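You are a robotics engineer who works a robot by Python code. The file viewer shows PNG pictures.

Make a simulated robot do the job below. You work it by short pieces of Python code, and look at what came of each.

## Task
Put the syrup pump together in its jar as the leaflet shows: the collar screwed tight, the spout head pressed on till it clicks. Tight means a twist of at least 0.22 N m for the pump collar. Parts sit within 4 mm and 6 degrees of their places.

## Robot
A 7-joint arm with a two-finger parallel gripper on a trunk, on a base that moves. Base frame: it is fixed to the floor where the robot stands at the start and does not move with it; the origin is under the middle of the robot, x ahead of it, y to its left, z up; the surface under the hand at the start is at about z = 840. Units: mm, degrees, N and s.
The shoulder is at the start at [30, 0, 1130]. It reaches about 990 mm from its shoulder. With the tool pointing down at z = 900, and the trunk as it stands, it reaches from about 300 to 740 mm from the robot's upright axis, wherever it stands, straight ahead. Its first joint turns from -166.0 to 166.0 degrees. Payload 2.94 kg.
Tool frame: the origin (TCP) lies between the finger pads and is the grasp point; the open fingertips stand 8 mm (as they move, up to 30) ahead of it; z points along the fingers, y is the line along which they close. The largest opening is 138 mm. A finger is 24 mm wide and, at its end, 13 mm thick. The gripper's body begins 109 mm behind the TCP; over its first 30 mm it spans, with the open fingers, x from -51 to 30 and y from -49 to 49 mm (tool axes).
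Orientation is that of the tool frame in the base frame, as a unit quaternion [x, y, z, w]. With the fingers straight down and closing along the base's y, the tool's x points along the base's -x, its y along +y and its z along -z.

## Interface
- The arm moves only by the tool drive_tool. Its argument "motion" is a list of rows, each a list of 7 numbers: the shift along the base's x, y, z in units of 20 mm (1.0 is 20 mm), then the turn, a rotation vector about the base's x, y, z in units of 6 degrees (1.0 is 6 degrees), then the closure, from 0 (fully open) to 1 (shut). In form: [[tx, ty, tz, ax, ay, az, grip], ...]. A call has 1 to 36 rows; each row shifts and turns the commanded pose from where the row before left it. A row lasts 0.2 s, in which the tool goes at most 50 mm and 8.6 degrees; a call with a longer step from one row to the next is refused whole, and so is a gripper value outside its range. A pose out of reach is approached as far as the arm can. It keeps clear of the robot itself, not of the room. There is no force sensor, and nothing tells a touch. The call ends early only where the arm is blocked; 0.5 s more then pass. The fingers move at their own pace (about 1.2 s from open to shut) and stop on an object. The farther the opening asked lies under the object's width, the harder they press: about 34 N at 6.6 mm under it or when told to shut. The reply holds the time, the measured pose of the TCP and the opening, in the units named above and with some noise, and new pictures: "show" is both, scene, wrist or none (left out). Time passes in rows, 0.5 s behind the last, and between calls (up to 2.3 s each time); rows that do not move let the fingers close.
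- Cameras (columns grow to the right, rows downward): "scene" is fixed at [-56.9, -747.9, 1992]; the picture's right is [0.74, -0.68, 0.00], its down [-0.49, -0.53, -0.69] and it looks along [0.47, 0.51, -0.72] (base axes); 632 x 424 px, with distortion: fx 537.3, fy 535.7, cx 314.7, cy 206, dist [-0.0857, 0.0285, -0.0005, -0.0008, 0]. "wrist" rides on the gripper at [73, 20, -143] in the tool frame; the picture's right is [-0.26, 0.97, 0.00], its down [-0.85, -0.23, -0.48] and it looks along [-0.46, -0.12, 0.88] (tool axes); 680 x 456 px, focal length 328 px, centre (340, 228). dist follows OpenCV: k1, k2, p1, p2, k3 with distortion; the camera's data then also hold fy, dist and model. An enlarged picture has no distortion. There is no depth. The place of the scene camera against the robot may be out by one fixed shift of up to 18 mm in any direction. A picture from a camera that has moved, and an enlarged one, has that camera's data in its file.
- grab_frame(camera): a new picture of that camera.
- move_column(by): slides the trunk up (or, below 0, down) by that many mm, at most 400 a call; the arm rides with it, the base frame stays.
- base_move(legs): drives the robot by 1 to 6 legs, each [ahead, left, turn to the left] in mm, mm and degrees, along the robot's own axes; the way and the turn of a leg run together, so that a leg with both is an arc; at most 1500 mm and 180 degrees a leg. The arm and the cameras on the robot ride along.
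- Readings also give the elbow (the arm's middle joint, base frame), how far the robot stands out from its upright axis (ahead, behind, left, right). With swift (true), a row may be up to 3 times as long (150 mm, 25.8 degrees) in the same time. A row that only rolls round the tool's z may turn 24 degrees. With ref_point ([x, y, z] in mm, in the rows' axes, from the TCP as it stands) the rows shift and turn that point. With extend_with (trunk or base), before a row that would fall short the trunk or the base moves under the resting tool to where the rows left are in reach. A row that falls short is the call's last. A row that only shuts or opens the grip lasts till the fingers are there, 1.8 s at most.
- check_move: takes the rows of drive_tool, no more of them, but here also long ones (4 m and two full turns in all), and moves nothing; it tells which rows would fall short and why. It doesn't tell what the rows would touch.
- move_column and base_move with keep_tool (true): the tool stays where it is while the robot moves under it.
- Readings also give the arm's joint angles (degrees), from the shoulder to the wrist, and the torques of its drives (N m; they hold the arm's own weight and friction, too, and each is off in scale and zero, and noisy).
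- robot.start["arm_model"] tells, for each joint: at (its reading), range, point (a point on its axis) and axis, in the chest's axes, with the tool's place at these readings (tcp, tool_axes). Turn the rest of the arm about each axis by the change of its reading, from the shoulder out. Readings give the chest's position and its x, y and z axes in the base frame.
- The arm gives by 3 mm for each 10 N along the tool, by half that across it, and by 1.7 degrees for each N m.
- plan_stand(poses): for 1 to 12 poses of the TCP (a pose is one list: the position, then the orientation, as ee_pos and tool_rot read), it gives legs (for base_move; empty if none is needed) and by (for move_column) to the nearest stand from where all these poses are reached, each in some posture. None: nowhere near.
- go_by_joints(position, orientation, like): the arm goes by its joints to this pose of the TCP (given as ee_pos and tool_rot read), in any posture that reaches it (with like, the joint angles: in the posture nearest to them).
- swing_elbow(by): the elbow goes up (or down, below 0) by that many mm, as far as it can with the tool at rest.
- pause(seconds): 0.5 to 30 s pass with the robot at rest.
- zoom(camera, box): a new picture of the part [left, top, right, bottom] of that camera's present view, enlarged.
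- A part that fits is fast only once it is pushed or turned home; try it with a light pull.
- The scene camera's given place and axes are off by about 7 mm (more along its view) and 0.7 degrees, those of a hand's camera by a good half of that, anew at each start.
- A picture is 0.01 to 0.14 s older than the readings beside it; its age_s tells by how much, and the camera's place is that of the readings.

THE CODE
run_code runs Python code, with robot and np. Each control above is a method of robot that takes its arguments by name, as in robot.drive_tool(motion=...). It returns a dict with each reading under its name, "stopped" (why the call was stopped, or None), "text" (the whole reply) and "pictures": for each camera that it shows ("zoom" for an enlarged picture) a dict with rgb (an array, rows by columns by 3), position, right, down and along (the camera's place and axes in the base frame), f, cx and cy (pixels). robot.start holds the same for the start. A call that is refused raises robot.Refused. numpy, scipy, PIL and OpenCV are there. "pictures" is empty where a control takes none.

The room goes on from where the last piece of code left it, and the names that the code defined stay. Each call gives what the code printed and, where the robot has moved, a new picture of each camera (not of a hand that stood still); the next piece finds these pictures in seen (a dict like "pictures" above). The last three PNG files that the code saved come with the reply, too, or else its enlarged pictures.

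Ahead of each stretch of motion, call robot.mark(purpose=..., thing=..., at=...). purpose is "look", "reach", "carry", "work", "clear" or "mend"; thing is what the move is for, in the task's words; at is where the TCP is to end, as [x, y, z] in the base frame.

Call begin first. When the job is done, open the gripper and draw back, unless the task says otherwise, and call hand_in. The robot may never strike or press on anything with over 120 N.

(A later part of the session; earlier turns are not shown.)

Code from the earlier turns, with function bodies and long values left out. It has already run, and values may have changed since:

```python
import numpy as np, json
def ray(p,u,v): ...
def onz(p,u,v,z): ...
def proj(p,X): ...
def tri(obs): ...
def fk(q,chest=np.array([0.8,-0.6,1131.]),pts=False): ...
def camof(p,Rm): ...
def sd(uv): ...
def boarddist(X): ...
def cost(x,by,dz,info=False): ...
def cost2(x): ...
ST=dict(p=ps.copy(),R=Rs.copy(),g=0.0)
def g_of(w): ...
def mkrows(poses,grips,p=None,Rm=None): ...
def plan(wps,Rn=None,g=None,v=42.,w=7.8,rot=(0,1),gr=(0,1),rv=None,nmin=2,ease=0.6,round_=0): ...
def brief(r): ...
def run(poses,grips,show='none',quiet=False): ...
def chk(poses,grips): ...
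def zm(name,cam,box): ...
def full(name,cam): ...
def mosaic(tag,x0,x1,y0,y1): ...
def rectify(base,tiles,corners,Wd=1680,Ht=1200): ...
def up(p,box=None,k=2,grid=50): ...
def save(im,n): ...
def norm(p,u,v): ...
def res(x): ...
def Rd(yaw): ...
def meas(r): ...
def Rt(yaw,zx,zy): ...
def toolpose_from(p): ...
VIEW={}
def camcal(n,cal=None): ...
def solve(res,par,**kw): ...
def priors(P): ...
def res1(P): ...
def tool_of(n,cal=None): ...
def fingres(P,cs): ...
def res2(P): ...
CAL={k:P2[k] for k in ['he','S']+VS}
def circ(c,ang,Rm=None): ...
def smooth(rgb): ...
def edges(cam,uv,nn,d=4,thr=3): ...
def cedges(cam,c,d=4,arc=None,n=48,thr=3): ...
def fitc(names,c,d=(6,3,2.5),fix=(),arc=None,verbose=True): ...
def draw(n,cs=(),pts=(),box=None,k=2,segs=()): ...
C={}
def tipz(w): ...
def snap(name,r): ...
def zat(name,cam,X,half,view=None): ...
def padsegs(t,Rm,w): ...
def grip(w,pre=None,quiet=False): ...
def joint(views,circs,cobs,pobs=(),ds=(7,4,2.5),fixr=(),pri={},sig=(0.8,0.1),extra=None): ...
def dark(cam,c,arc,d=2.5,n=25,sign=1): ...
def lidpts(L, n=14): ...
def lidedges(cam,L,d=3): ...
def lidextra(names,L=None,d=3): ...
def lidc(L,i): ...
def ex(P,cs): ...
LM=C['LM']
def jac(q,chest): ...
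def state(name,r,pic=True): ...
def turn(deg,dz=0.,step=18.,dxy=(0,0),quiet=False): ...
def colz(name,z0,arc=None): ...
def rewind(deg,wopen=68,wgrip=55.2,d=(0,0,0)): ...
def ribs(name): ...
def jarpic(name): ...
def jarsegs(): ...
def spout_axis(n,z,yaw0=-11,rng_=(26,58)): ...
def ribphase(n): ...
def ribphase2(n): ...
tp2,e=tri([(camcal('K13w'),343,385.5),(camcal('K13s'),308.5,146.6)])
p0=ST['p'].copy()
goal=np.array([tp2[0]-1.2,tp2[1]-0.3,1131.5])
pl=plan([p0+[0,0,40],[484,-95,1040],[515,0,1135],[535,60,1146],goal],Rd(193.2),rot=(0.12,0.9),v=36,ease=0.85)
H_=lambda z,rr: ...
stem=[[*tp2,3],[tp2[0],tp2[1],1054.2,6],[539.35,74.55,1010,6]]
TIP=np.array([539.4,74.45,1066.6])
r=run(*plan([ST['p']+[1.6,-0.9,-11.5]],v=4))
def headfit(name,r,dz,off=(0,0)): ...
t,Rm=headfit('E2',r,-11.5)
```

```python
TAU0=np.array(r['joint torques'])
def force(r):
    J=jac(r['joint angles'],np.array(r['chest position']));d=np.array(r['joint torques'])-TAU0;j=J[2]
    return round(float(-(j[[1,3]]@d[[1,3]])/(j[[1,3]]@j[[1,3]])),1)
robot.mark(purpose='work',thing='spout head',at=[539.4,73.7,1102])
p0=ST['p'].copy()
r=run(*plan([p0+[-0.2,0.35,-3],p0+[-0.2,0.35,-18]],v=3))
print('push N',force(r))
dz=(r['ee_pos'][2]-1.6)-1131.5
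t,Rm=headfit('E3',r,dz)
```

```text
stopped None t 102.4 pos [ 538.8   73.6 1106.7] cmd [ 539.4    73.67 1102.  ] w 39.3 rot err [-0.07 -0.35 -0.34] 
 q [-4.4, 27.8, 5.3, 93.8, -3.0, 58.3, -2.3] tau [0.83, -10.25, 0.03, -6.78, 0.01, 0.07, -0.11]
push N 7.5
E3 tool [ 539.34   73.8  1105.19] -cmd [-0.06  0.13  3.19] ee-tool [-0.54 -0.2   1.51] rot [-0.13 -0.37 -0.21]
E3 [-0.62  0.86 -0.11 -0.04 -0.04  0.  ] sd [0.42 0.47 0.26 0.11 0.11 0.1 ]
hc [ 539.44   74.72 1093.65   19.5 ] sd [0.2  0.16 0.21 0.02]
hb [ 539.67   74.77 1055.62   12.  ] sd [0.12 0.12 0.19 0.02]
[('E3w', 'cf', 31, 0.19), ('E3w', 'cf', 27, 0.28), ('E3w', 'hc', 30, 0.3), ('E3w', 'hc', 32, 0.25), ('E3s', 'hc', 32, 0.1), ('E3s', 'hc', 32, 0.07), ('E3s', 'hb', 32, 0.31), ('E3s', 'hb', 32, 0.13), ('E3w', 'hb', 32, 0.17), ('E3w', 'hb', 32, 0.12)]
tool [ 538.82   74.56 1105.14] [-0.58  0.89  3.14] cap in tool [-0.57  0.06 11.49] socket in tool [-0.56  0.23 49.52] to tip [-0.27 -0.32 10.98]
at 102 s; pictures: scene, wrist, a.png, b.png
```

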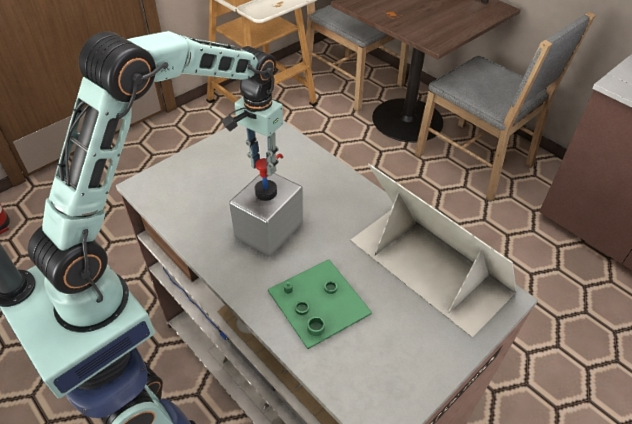

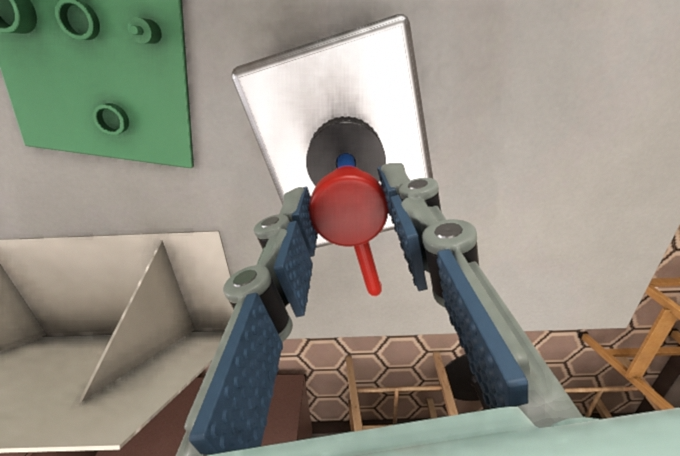

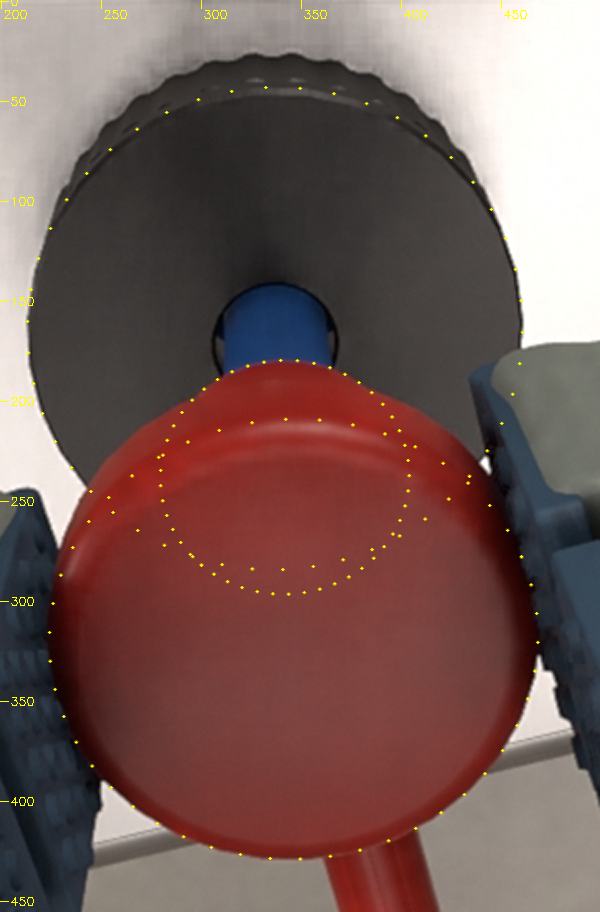

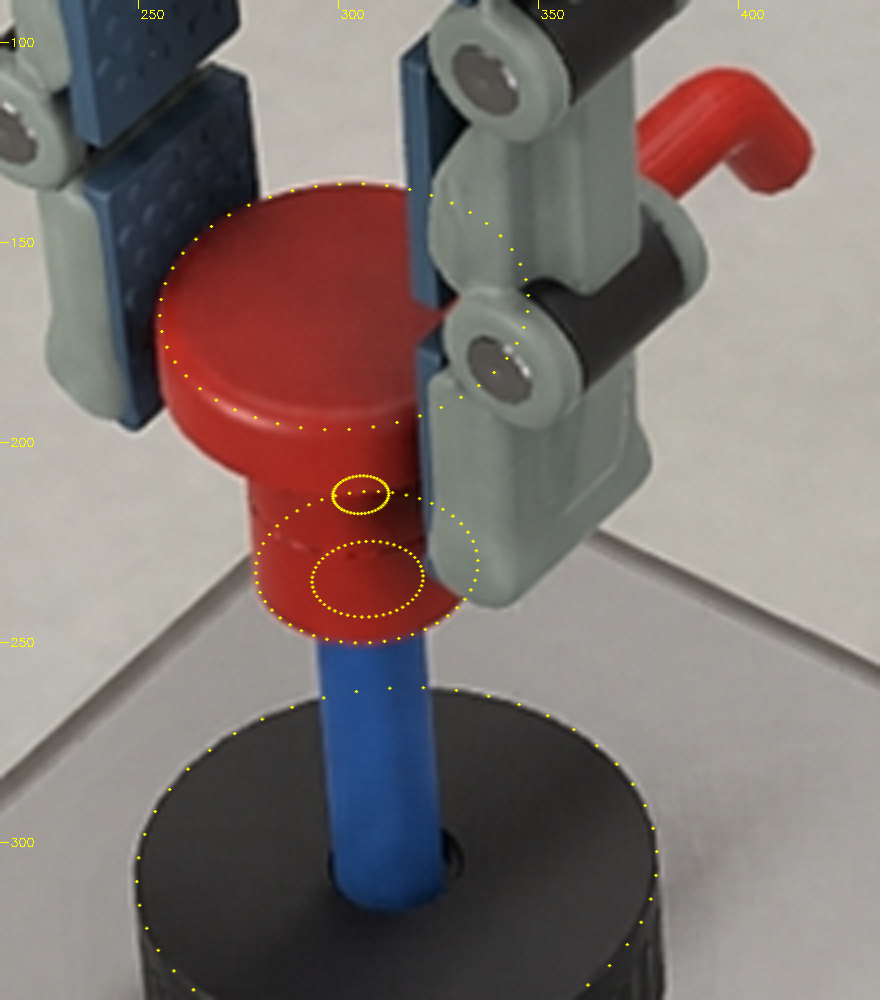

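```python
r=run(*plan([ST['p']+[0,0,-6.5]],v=2.5))
print('push N',force(r))
t,Rm=headfit('E4',r,-26.7)
```

```text
stopped None t 103.3 pos [ 539.2   73.5 1104.3] cmd [ 539.4    73.67 1095.5 ] w 39.3 rot err [ 0.05 -0.46 -0.34] 
 q [-4.4, 28.1, 5.3, 93.7, -3.0, 58.0, -2.4] tau [0.65, -5.89, -0.04, -3.65, -0.05, -0.46, -0.06]
push N 16.3
E4 tool [ 541.41   72.38 1105.24] -cmd [ 2.01 -1.29  9.74] ee-tool [-2.21  1.12 -0.94] rot [-0.13 -0.4  -0.3 ]
E4 [-1.86  2.17 -1.8  -0.03 -0.04  0.01] sd [0.42 0.45 0.26 0.11 0.11 0.1 ]
hc [ 540.34   74.63 1091.94   19.5 ] sd [0.2  0.15 0.2  0.02]
hb [ 540.52   74.68 1053.94   12.  ] sd [0.12 0.11 0.19 0.02]
[('E4w', 'cf', 31, 0.16), ('E4w', 'cf', 26, 0.21), ('E4w', 'hc', 30, 0.31), ('E4w', 'hc', 32, 0.24), ('E4s', 'hc', 32, 0.09), ('E4s', 'hc', 32, 0.05), ('E4s', 'hb', 32, 0.25), ('E4s', 'hb', 32, 0.18), ('E4w', 'hb', 32, 0.15), ('E4w', 'hb', 32, 0.1)]
tool [ 539.66   74.47 1103.5 ] [0.26 0.8  8.  ] cap in tool [-0.62  0.05 11.57] socket in tool [-0.54  0.23 49.56] to tip [-1.12 -0.23 12.66]
at 103 s; pictures: scene, wrist, a.png, b.png
```

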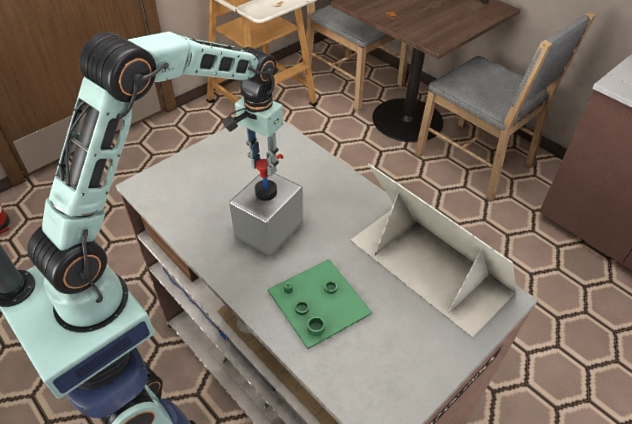

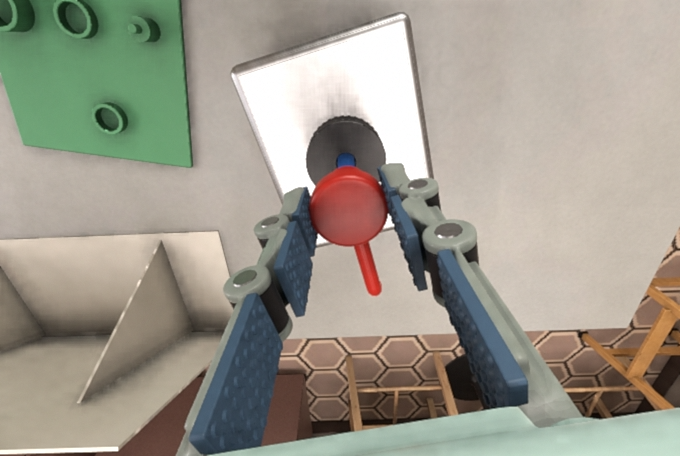

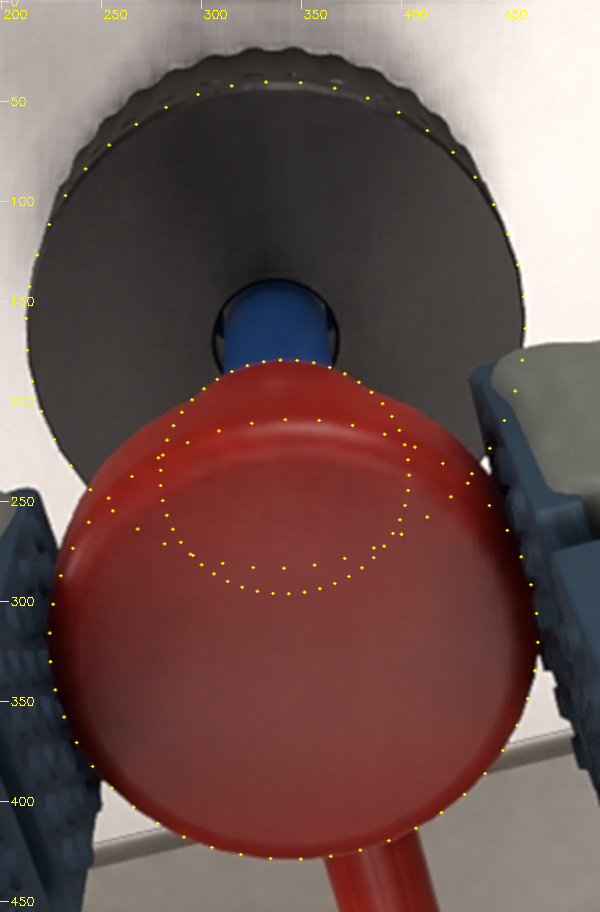

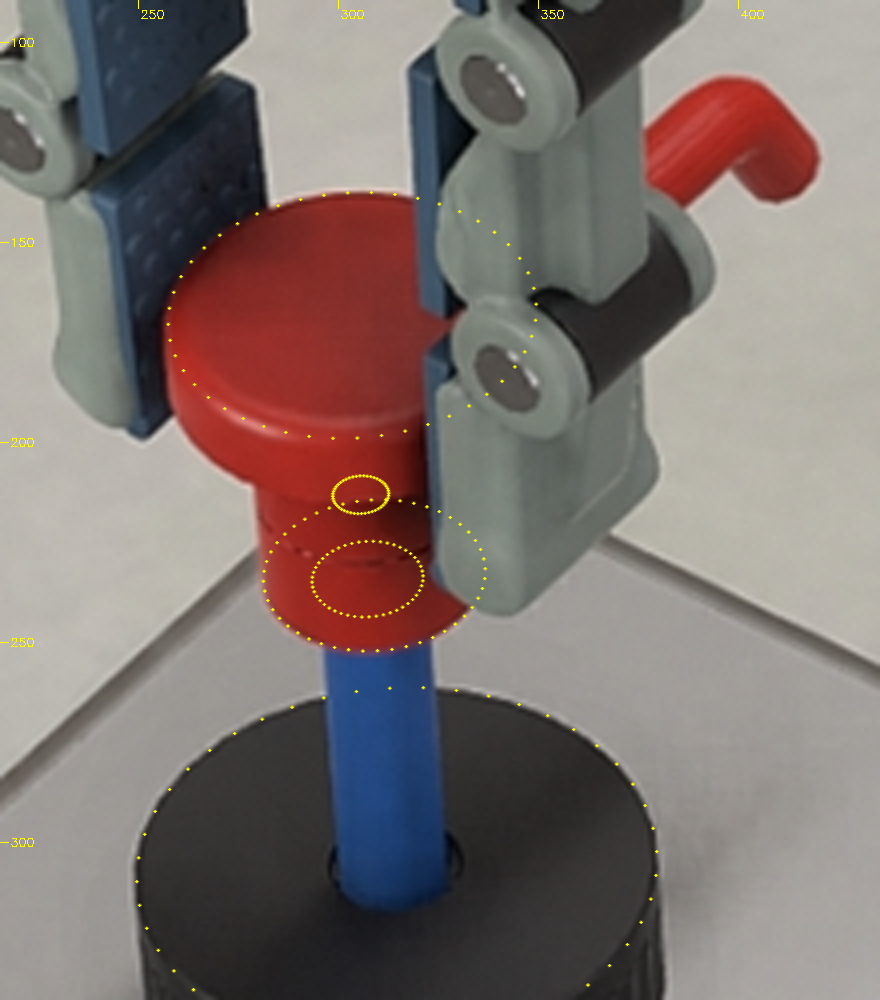

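```python
r=run(*plan([ST['p']+[0,0,-4.5]],v=2.5))
print('push N',force(r))
t,Rm=headfit('E5',r,-27.6,off=(1,0.2))
```

```text
stopped None t 104.2 pos [ 539.5   73.8 1104.2] cmd [ 539.4    73.67 1091.  ] w 39.3 rot err [-0.01 -0.92 -0.34] 
 q [-4.4, 28.0, 5.2, 93.9, -3.1, 57.6, -2.3] tau [0.94, -2.67, -0.11, 0.18, 0.06, -0.32, -0.12]
push N 24.1
E5 tool [ 539.62   73.5  1104.12] -cmd [ 0.22 -0.17 13.12] ee-tool [-0.12  0.3   0.08] rot [-0.01 -0.76 -0.28]
E5 [ 0.04  1.06 -0.98 -0.02 -0.14  0.  ] sd [0.64 0.42 0.25 0.1  0.18 0.1 ]
hc [ 540.67   74.7  1091.98   19.5 ] sd [0.19 0.14 0.19 0.02]
hb [ 540.75   74.72 1054.04   12.  ] sd [0.12 0.11 0.18 0.02]
[('E5w', 'cf', 32, 0.21), ('E5w', 'cf', 28, 0.27), ('E5w', 'hc', 30, 0.25), ('E5w', 'hc', 32, 0.25), ('E5s', 'hc', 32, 0.1), ('E5s', 'hc', 32, 0.05), ('E5s', 'hb', 32, 0.27), ('E5s', 'hb', 32, 0.1), ('E5w', 'hb', 32, 0.07), ('E5w', 'hb', 32, 0.07)]
tool [ 539.99   74.51 1103.33] [ 0.59  0.84 12.33] cap in tool [-0.53  0.08 11.35] socket in tool [-0.04  0.23 49.3 ] to tip [-1.35 -0.27 12.56]
at 104 s; pictures: scene, wrist, a.png, b.png
```

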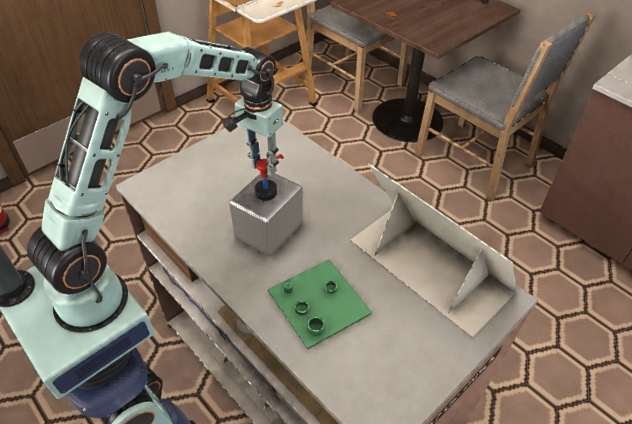

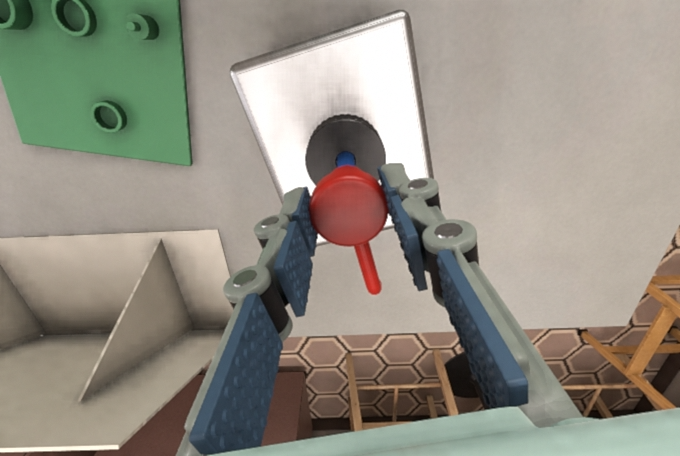

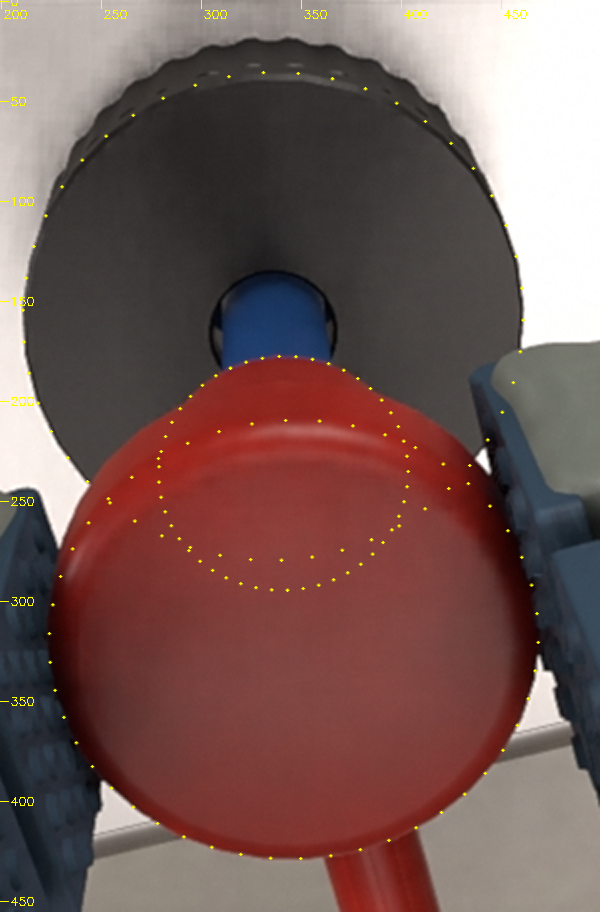

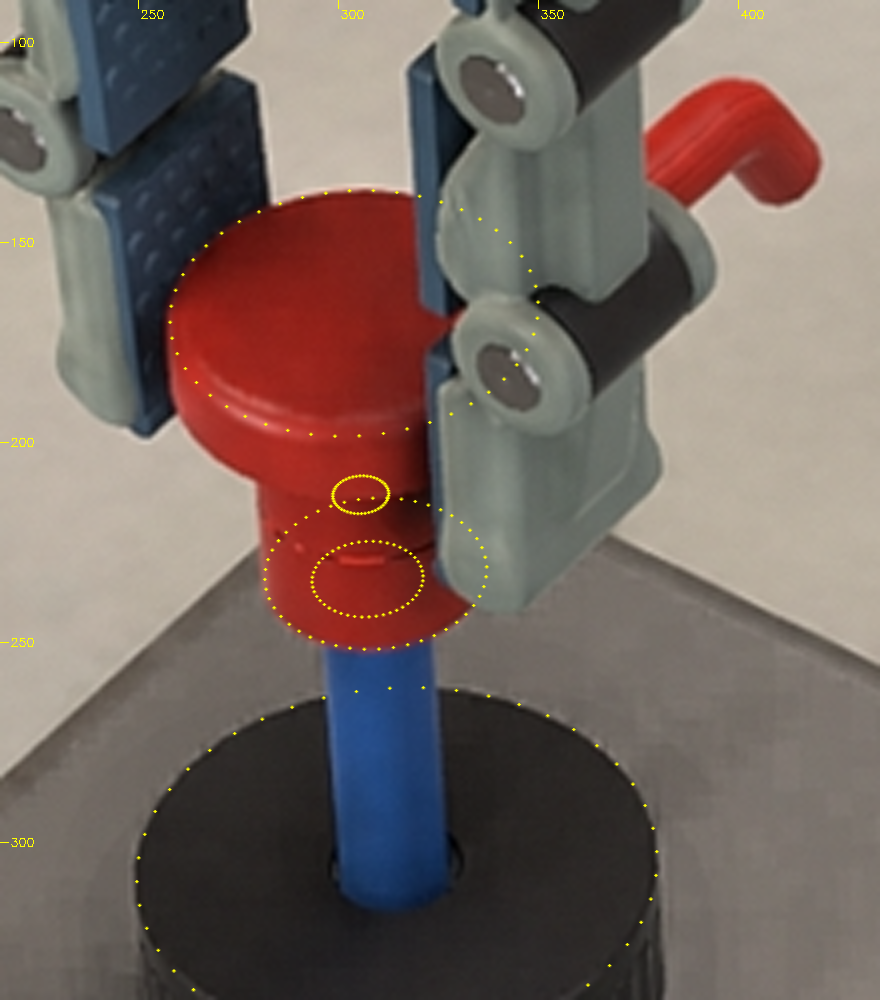

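```python
r=run(*plan([[539.7,73.7,1108]],v=5))
print('push N',force(r))
dz=(r['ee_pos'][2]-1.3)-1131.5+0.5
t,Rm=headfit('E6',r,dz,off=(0.6,0.2))
```

```text
stopped None t 105.6 pos [ 538.7   74.6 1109. ] cmd [ 539.7   73.7 1108. ] w 39.3 rot err [-0.1  -0.13 -0.34] 
 q [-4.4, 27.6, 5.3, 93.6, -2.9, 58.8, -2.4] tau [0.55, -14.18, 0.2, -8.94, -0.02, 0.05, -0.01]
push N 0.1
E6 tool [ 539.13   73.95 1108.52] -cmd [-0.57  0.25  0.52] ee-tool [-0.43  0.65  0.48] rot [-0.1  -0.16 -0.23]
E6 [-0.06  0.51 -1.74 -0.01 -0.1   0.  ] sd [0.56 0.4  0.26 0.09 0.15 0.1 ]
hc [ 539.75   74.58 1095.57   19.5 ] sd [0.19 0.14 0.19 0.02]
hb [ 539.68   74.59 1057.56   12.  ] sd [0.12 0.11 0.18 0.02]
[('E6w', 'cf', 32, 0.21), ('E6w', 'cf', 27, 0.29), ('E6w', 'hc', 28, 0.29), ('E6w', 'hc', 31, 0.21), ('E6s', 'hc', 32, 0.12), ('E6s', 'hc', 32, 0.03), ('E6s', 'hb', 32, 0.2), ('E6s', 'hb', 32, 0.13), ('E6w', 'hb', 32, 0.06), ('E6w', 'hb', 32, 0.07)]
tool [ 539.31   74.43 1106.9 ] [-0.39  0.73 -1.1 ] cap in tool [-0.42  0.08 11.33] socket in tool [-0.2   0.21 49.35] to tip [-0.28 -0.14  9.04]
at 106 s; pictures: scene, wrist, a.png, b.png
```

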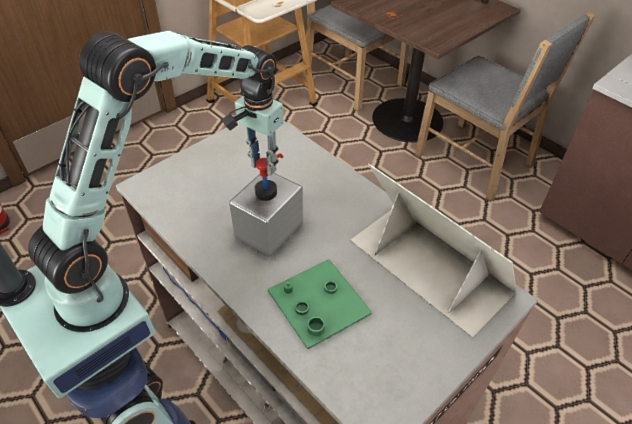

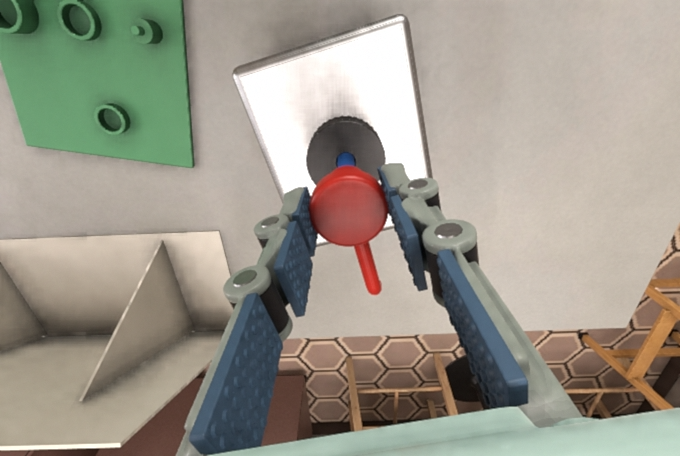

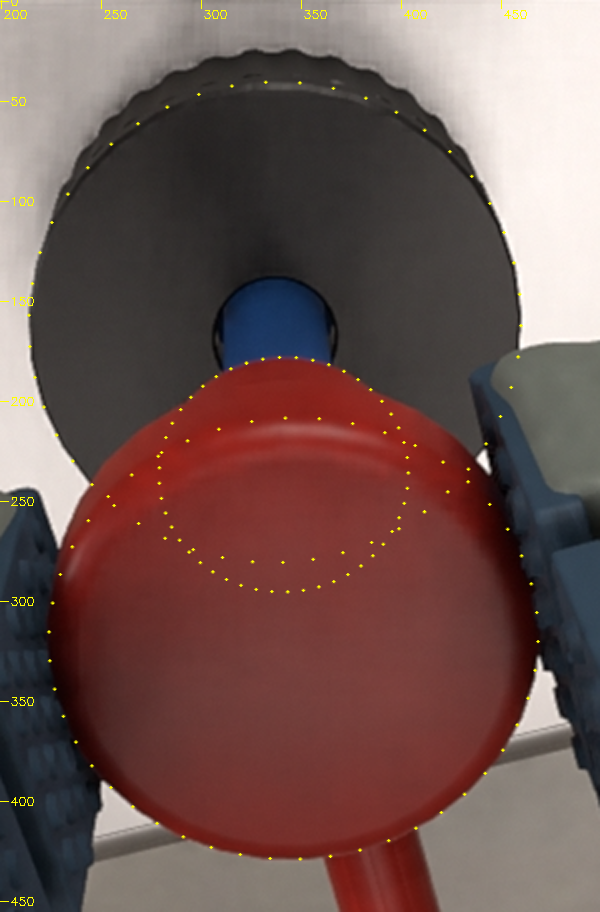

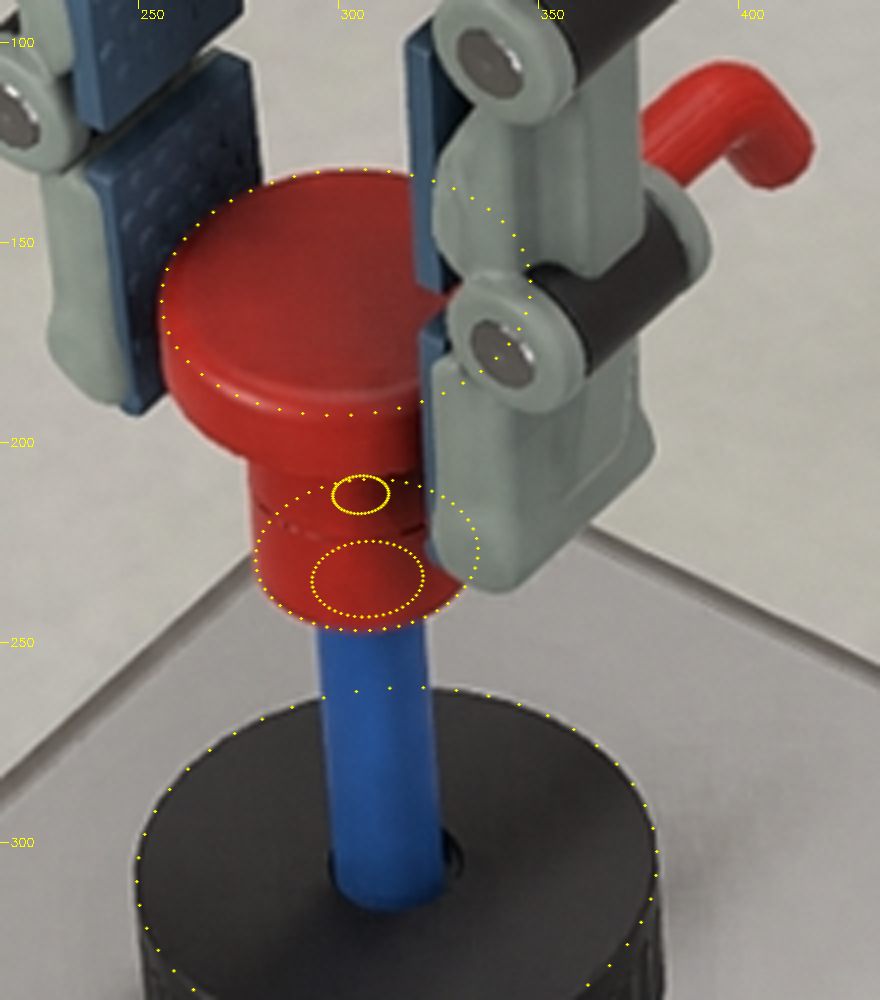

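```python
r=run(*plan([[539.7,73.7,1116.5]],v=4))
print('push N',force(r))
t,Rm=headfit('E7',r,-15.5,off=(0.3,0.1))
```

```text
stopped None t 106.4 pos [ 539.7   74.1 1118.6] cmd [ 539.7   73.7 1116.5] w 39.3 rot err [-0.11 -0.01 -0.23] 
 q [-4.3, 27.1, 5.3, 92.9, -2.9, 60.1, -2.4] tau [0.76, -14.53, 0.27, -9.41, 0.02, 0.19, -0.06]
push N -0.8
E7 tool [ 539.47   72.13 1116.98] -cmd [-0.23 -1.57  0.48] ee-tool [0.23 1.97 1.62] rot [-0.05 -0.14 -0.25]
E7 [-0.59  2.43 -1.86 -0.01 -0.06  0.01] sd [0.45 0.42 0.25 0.1  0.12 0.1 ]
hc [ 539.31   74.69 1104.12   19.5 ] sd [0.19 0.16 0.2  0.02]
hb [ 539.31   74.74 1066.11   12.  ] sd [0.12 0.12 0.19 0.02]
[('E7w', 'cf', 32, 0.2), ('E7w', 'cf', 31, 0.25), ('E7w', 'hc', 30, 0.23), ('E7w', 'hc', 32, 0.18), ('E7s', 'hc', 32, 0.12), ('E7s', 'hc', 32, 0.03), ('E7s', 'hb', 32, 0.15), ('E7s', 'hb', 32, 0.07), ('E7w', 'hb', 32, 0.07), ('E7w', 'hb', 32, 0.06)]
tool [ 539.03   74.53 1115.2 ] [-0.67  0.83 -1.3 ] cap in tool [-0.27  0.12 11.08] socket in tool [-0.16  0.23 49.09] to tip [ 0.09 -0.29  0.49]
at 106 s; pictures: scene, wrist, a.png, b.png
```

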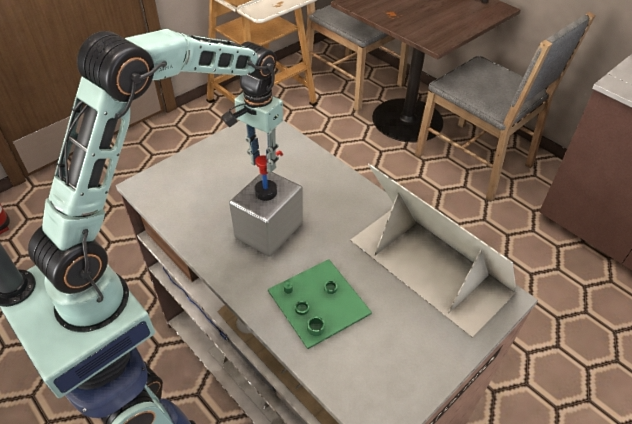

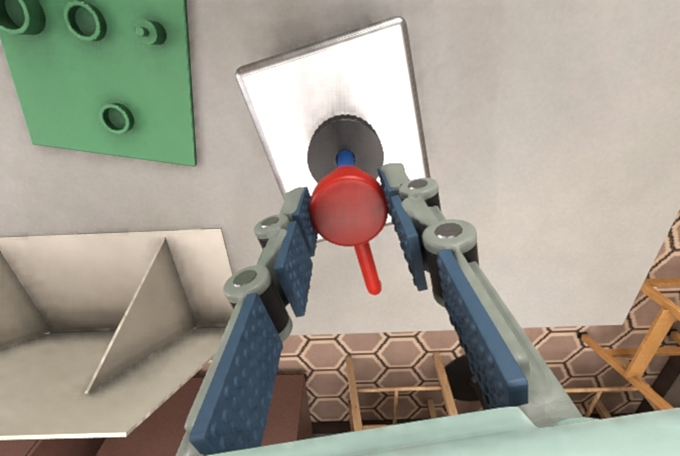

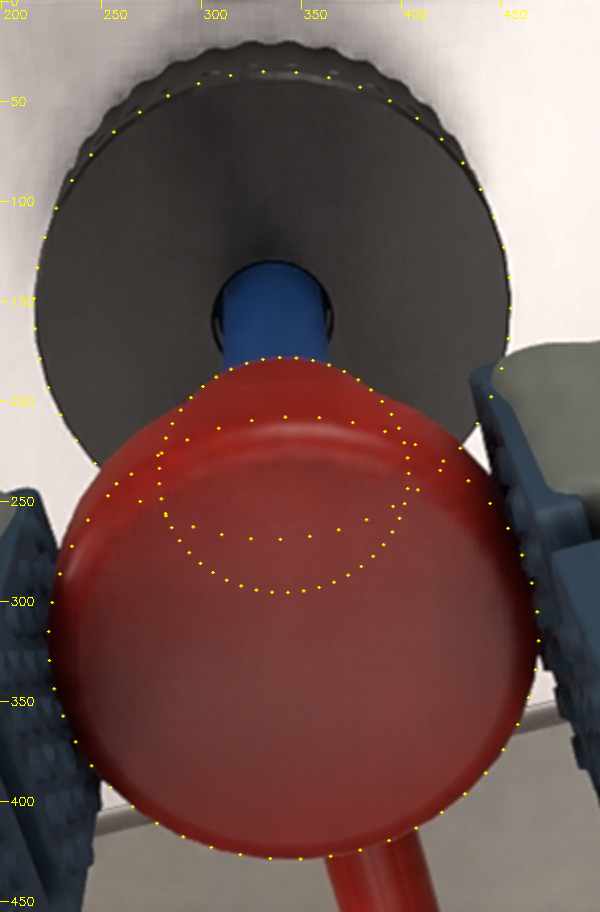

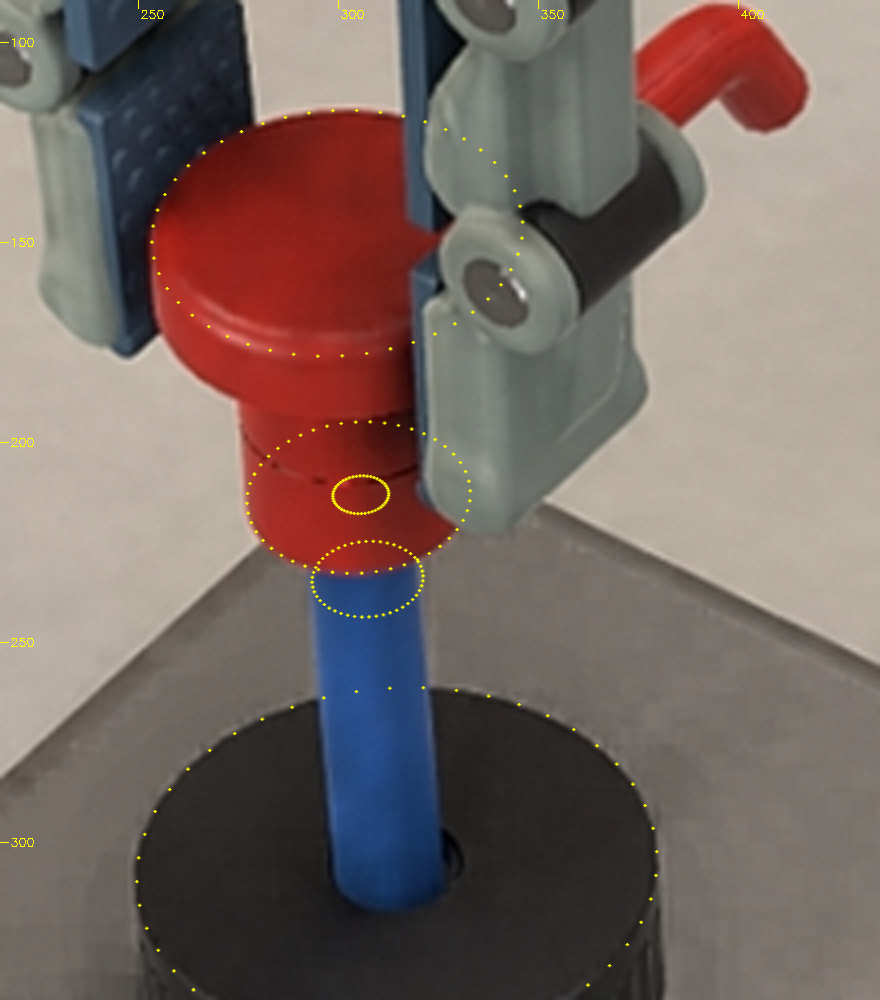

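```python
r=run(*plan([[540.3,73.7,1103.2]],v=4));print('push N',force(r))
robot.mark(purpose='clear',thing='spout head',at=[470,74,1215])
r=grip(58)
t,Rm=snap('F0',r);zat('F0w','wrist',[560,80,1070],150,'F0')
r=run(*plan([[540,73.7,1150],[520,72,1190],[470,66,1215]],g=0.0,gr=(0.3,1),v=28))
t,Rm=snap('F1',r)
zm('F1w','wrist',[220,110,520,400]);VIEW['F1w']='F1';zat('F1s','scene',[555,78,1030],53);jarpic('J4')
ey=np.array([np.cos(np.radians(13.2)),np.sin(np.radians(13.2)),0])
sg=[(np.array([540.3,74.5,1073]),np.array([540.3,74.5,1073])+75*ey)]
hh=[[540.3,74.5,1092,19.5],[540.3,74.5,1054,12],C['cf']]
save(draw('F1w',hh,segs=sg,pts=[lidc(LM,i) for i in range(4)]),'a');save(draw('F1s',hh,segs=sg,box=[160,40,460,340],k=3),'b');save(draw('J4',segs=jarsegs()),'c')
```

```text
stopped None t 107.5 pos [ 540.2   75.2 1106.1] cmd [ 540.3   73.7 1103.2] w 39.3 rot err [-0.1  -0.13 -0.34] 
 q [-4.4, 28.1, 5.2, 93.5, -3.0, 58.5, -2.4] tau [0.87, -12.6, 0.14, -7.97, 0.01, -0.19, -0.13]
push N 3.1
stopped None t 108.3 pos [ 540.4   73.6 1104.8] cmd [ 540.3   73.7 1103.2] w 57.7 rot err [-0.1  -0.13 -0.23] 
 q [-4.3, 28.1, 5.2, 93.7, -3.0, 58.3, -2.4] tau [0.75, -14.34, 0.14, -9.21, -0.03, -0.01, -0.07]
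F0 tool [ 541.61   73.   1103.96] -cmd [ 1.31 -0.7   0.76] ee-tool [-1.21  0.6   0.84] rot [-0.02 -0.2  -0.34]
stopped None t 110.4 pos [ 468.3   65.6 1217.1] cmd [ 470.   66. 1215.] w 138.2 rot err [0.   0.   0.01] 
 q [-3.4, 11.2, 5.8, 98.8, -1.2, 69.9, -3.7] tau [0.74, -10.17, -0.13, -10.06, -0.06, 0.1, -0.09]
F1 tool [ 468.43   65.36 1214.7 ] -cmd [-1.57 -0.64 -0.3 ] ee-tool [-0.13  0.24  2.4 ] rot [-0.   -0.07  0.12]
at 110 s; pictures: scene, wrist, a.png, b.png, c.png
```

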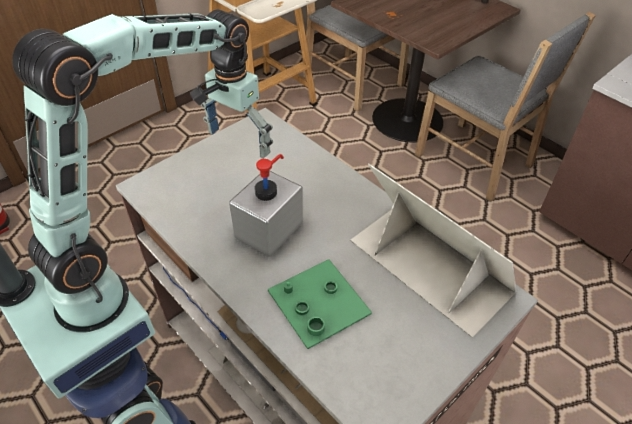

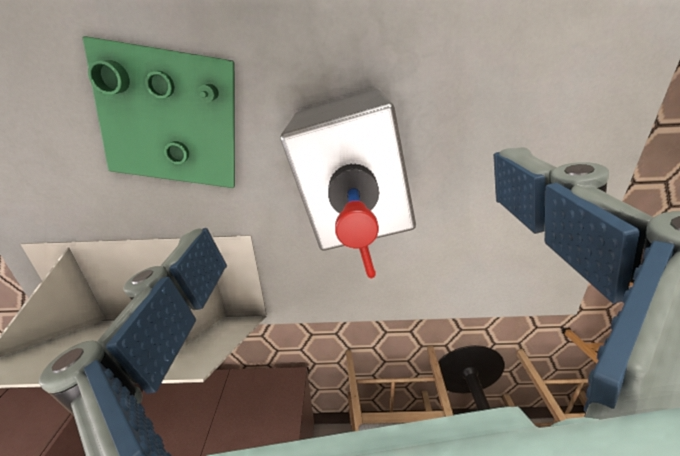

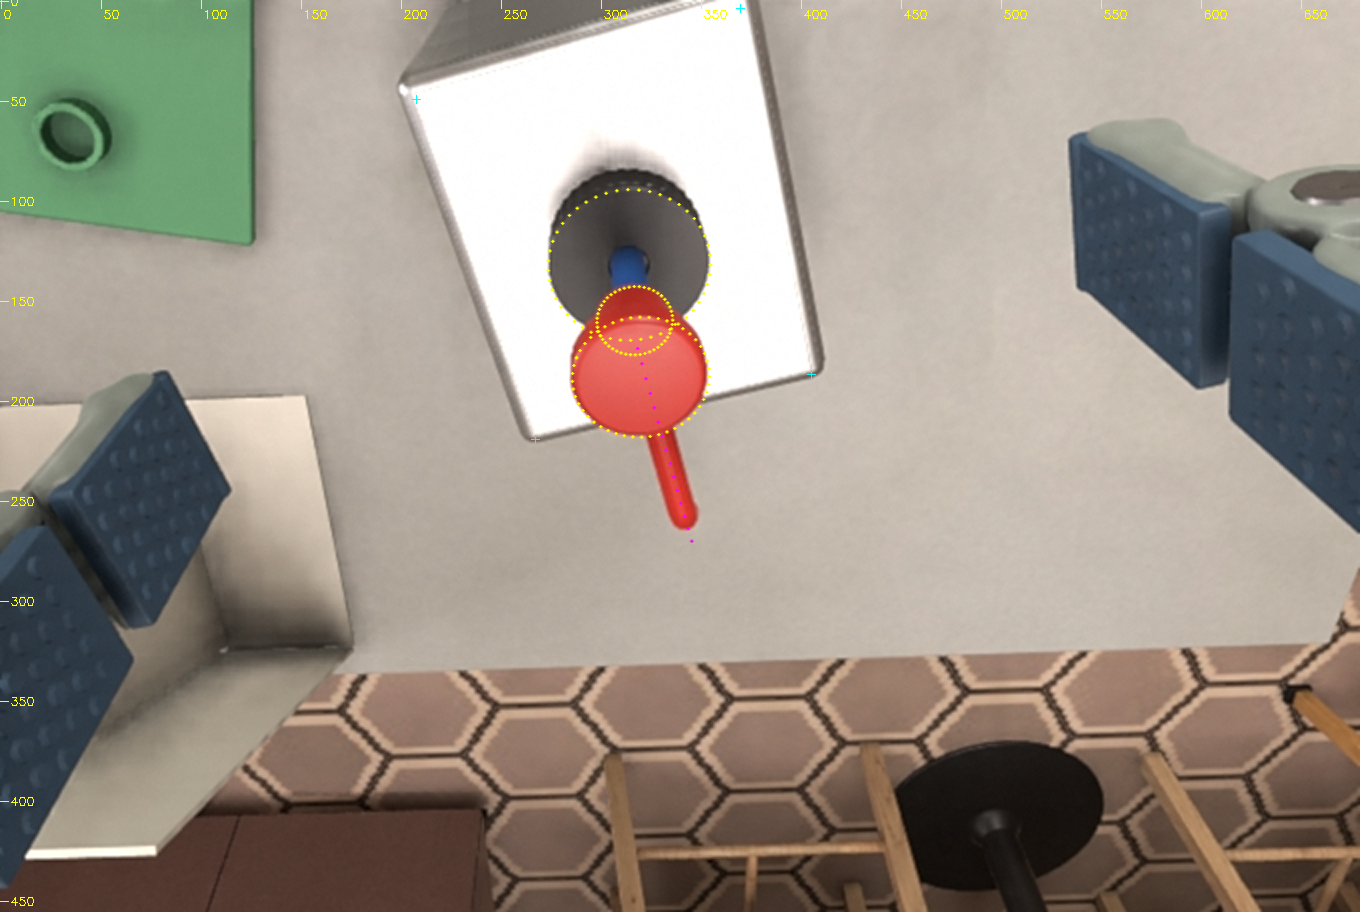

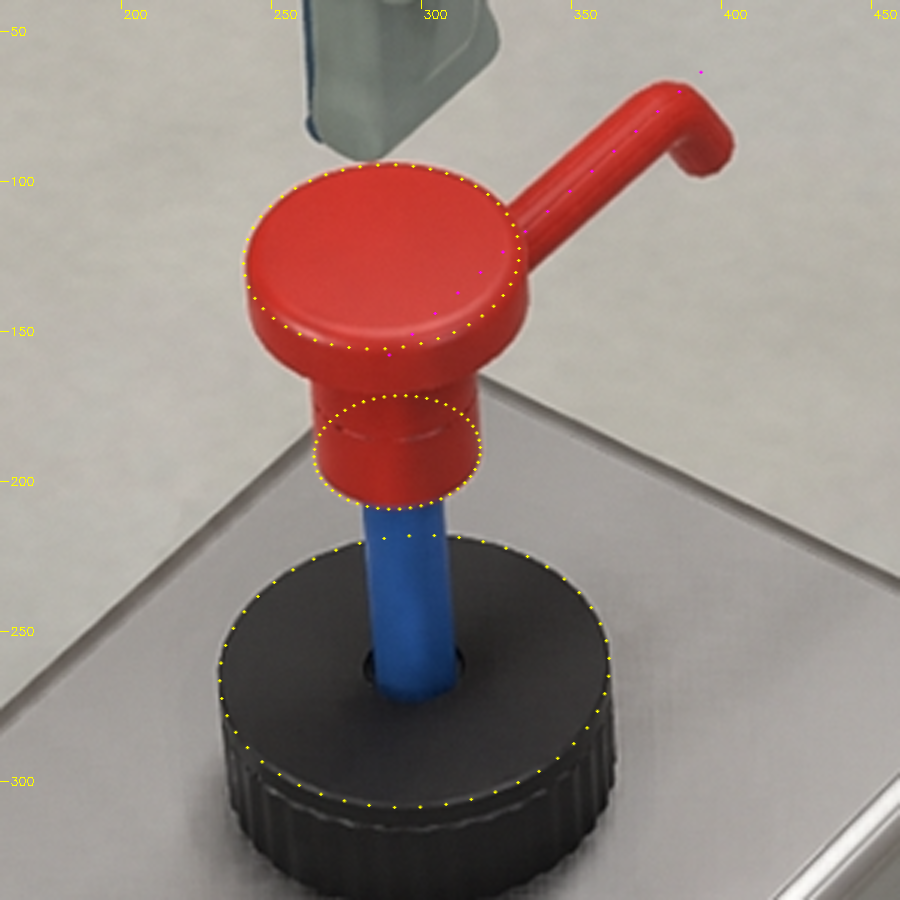

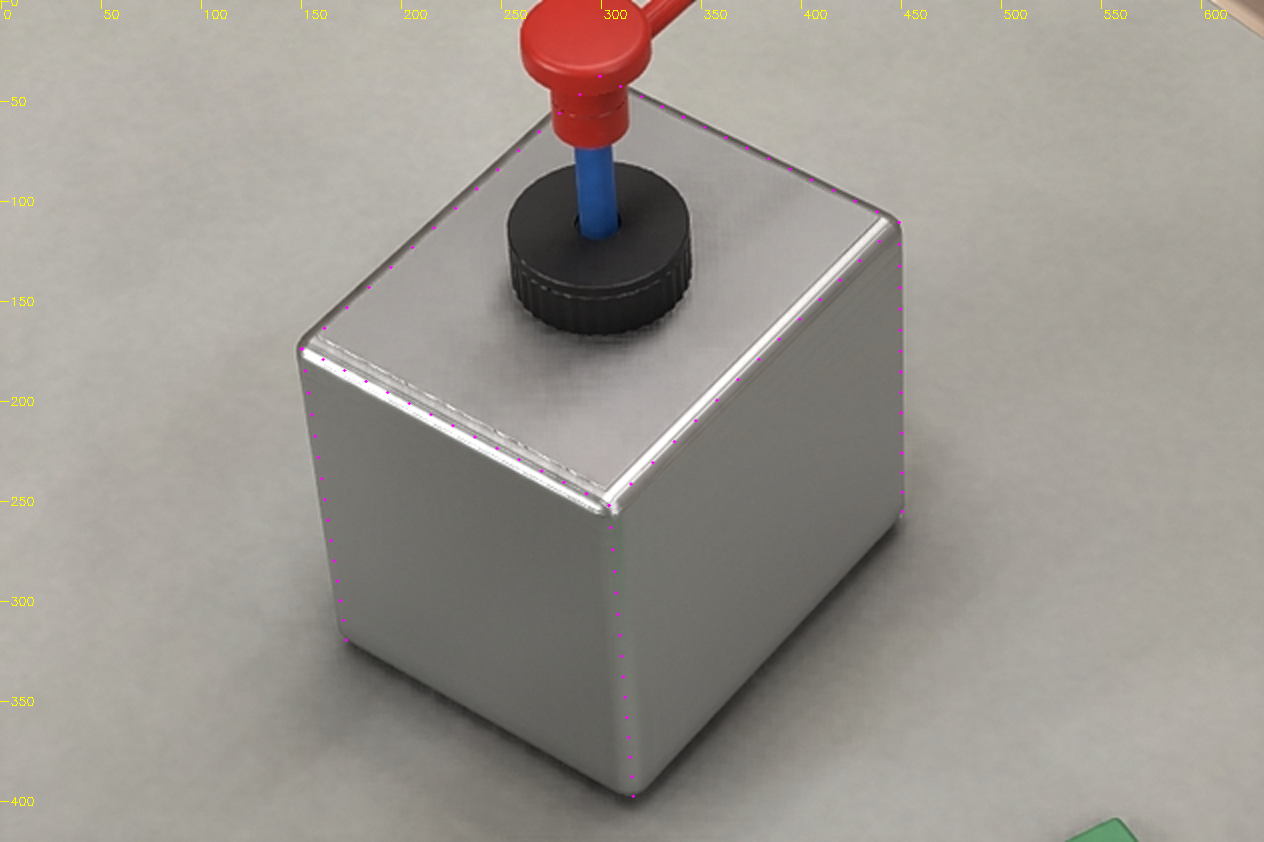

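Request:
hand_in()

```text
Handed in.
```

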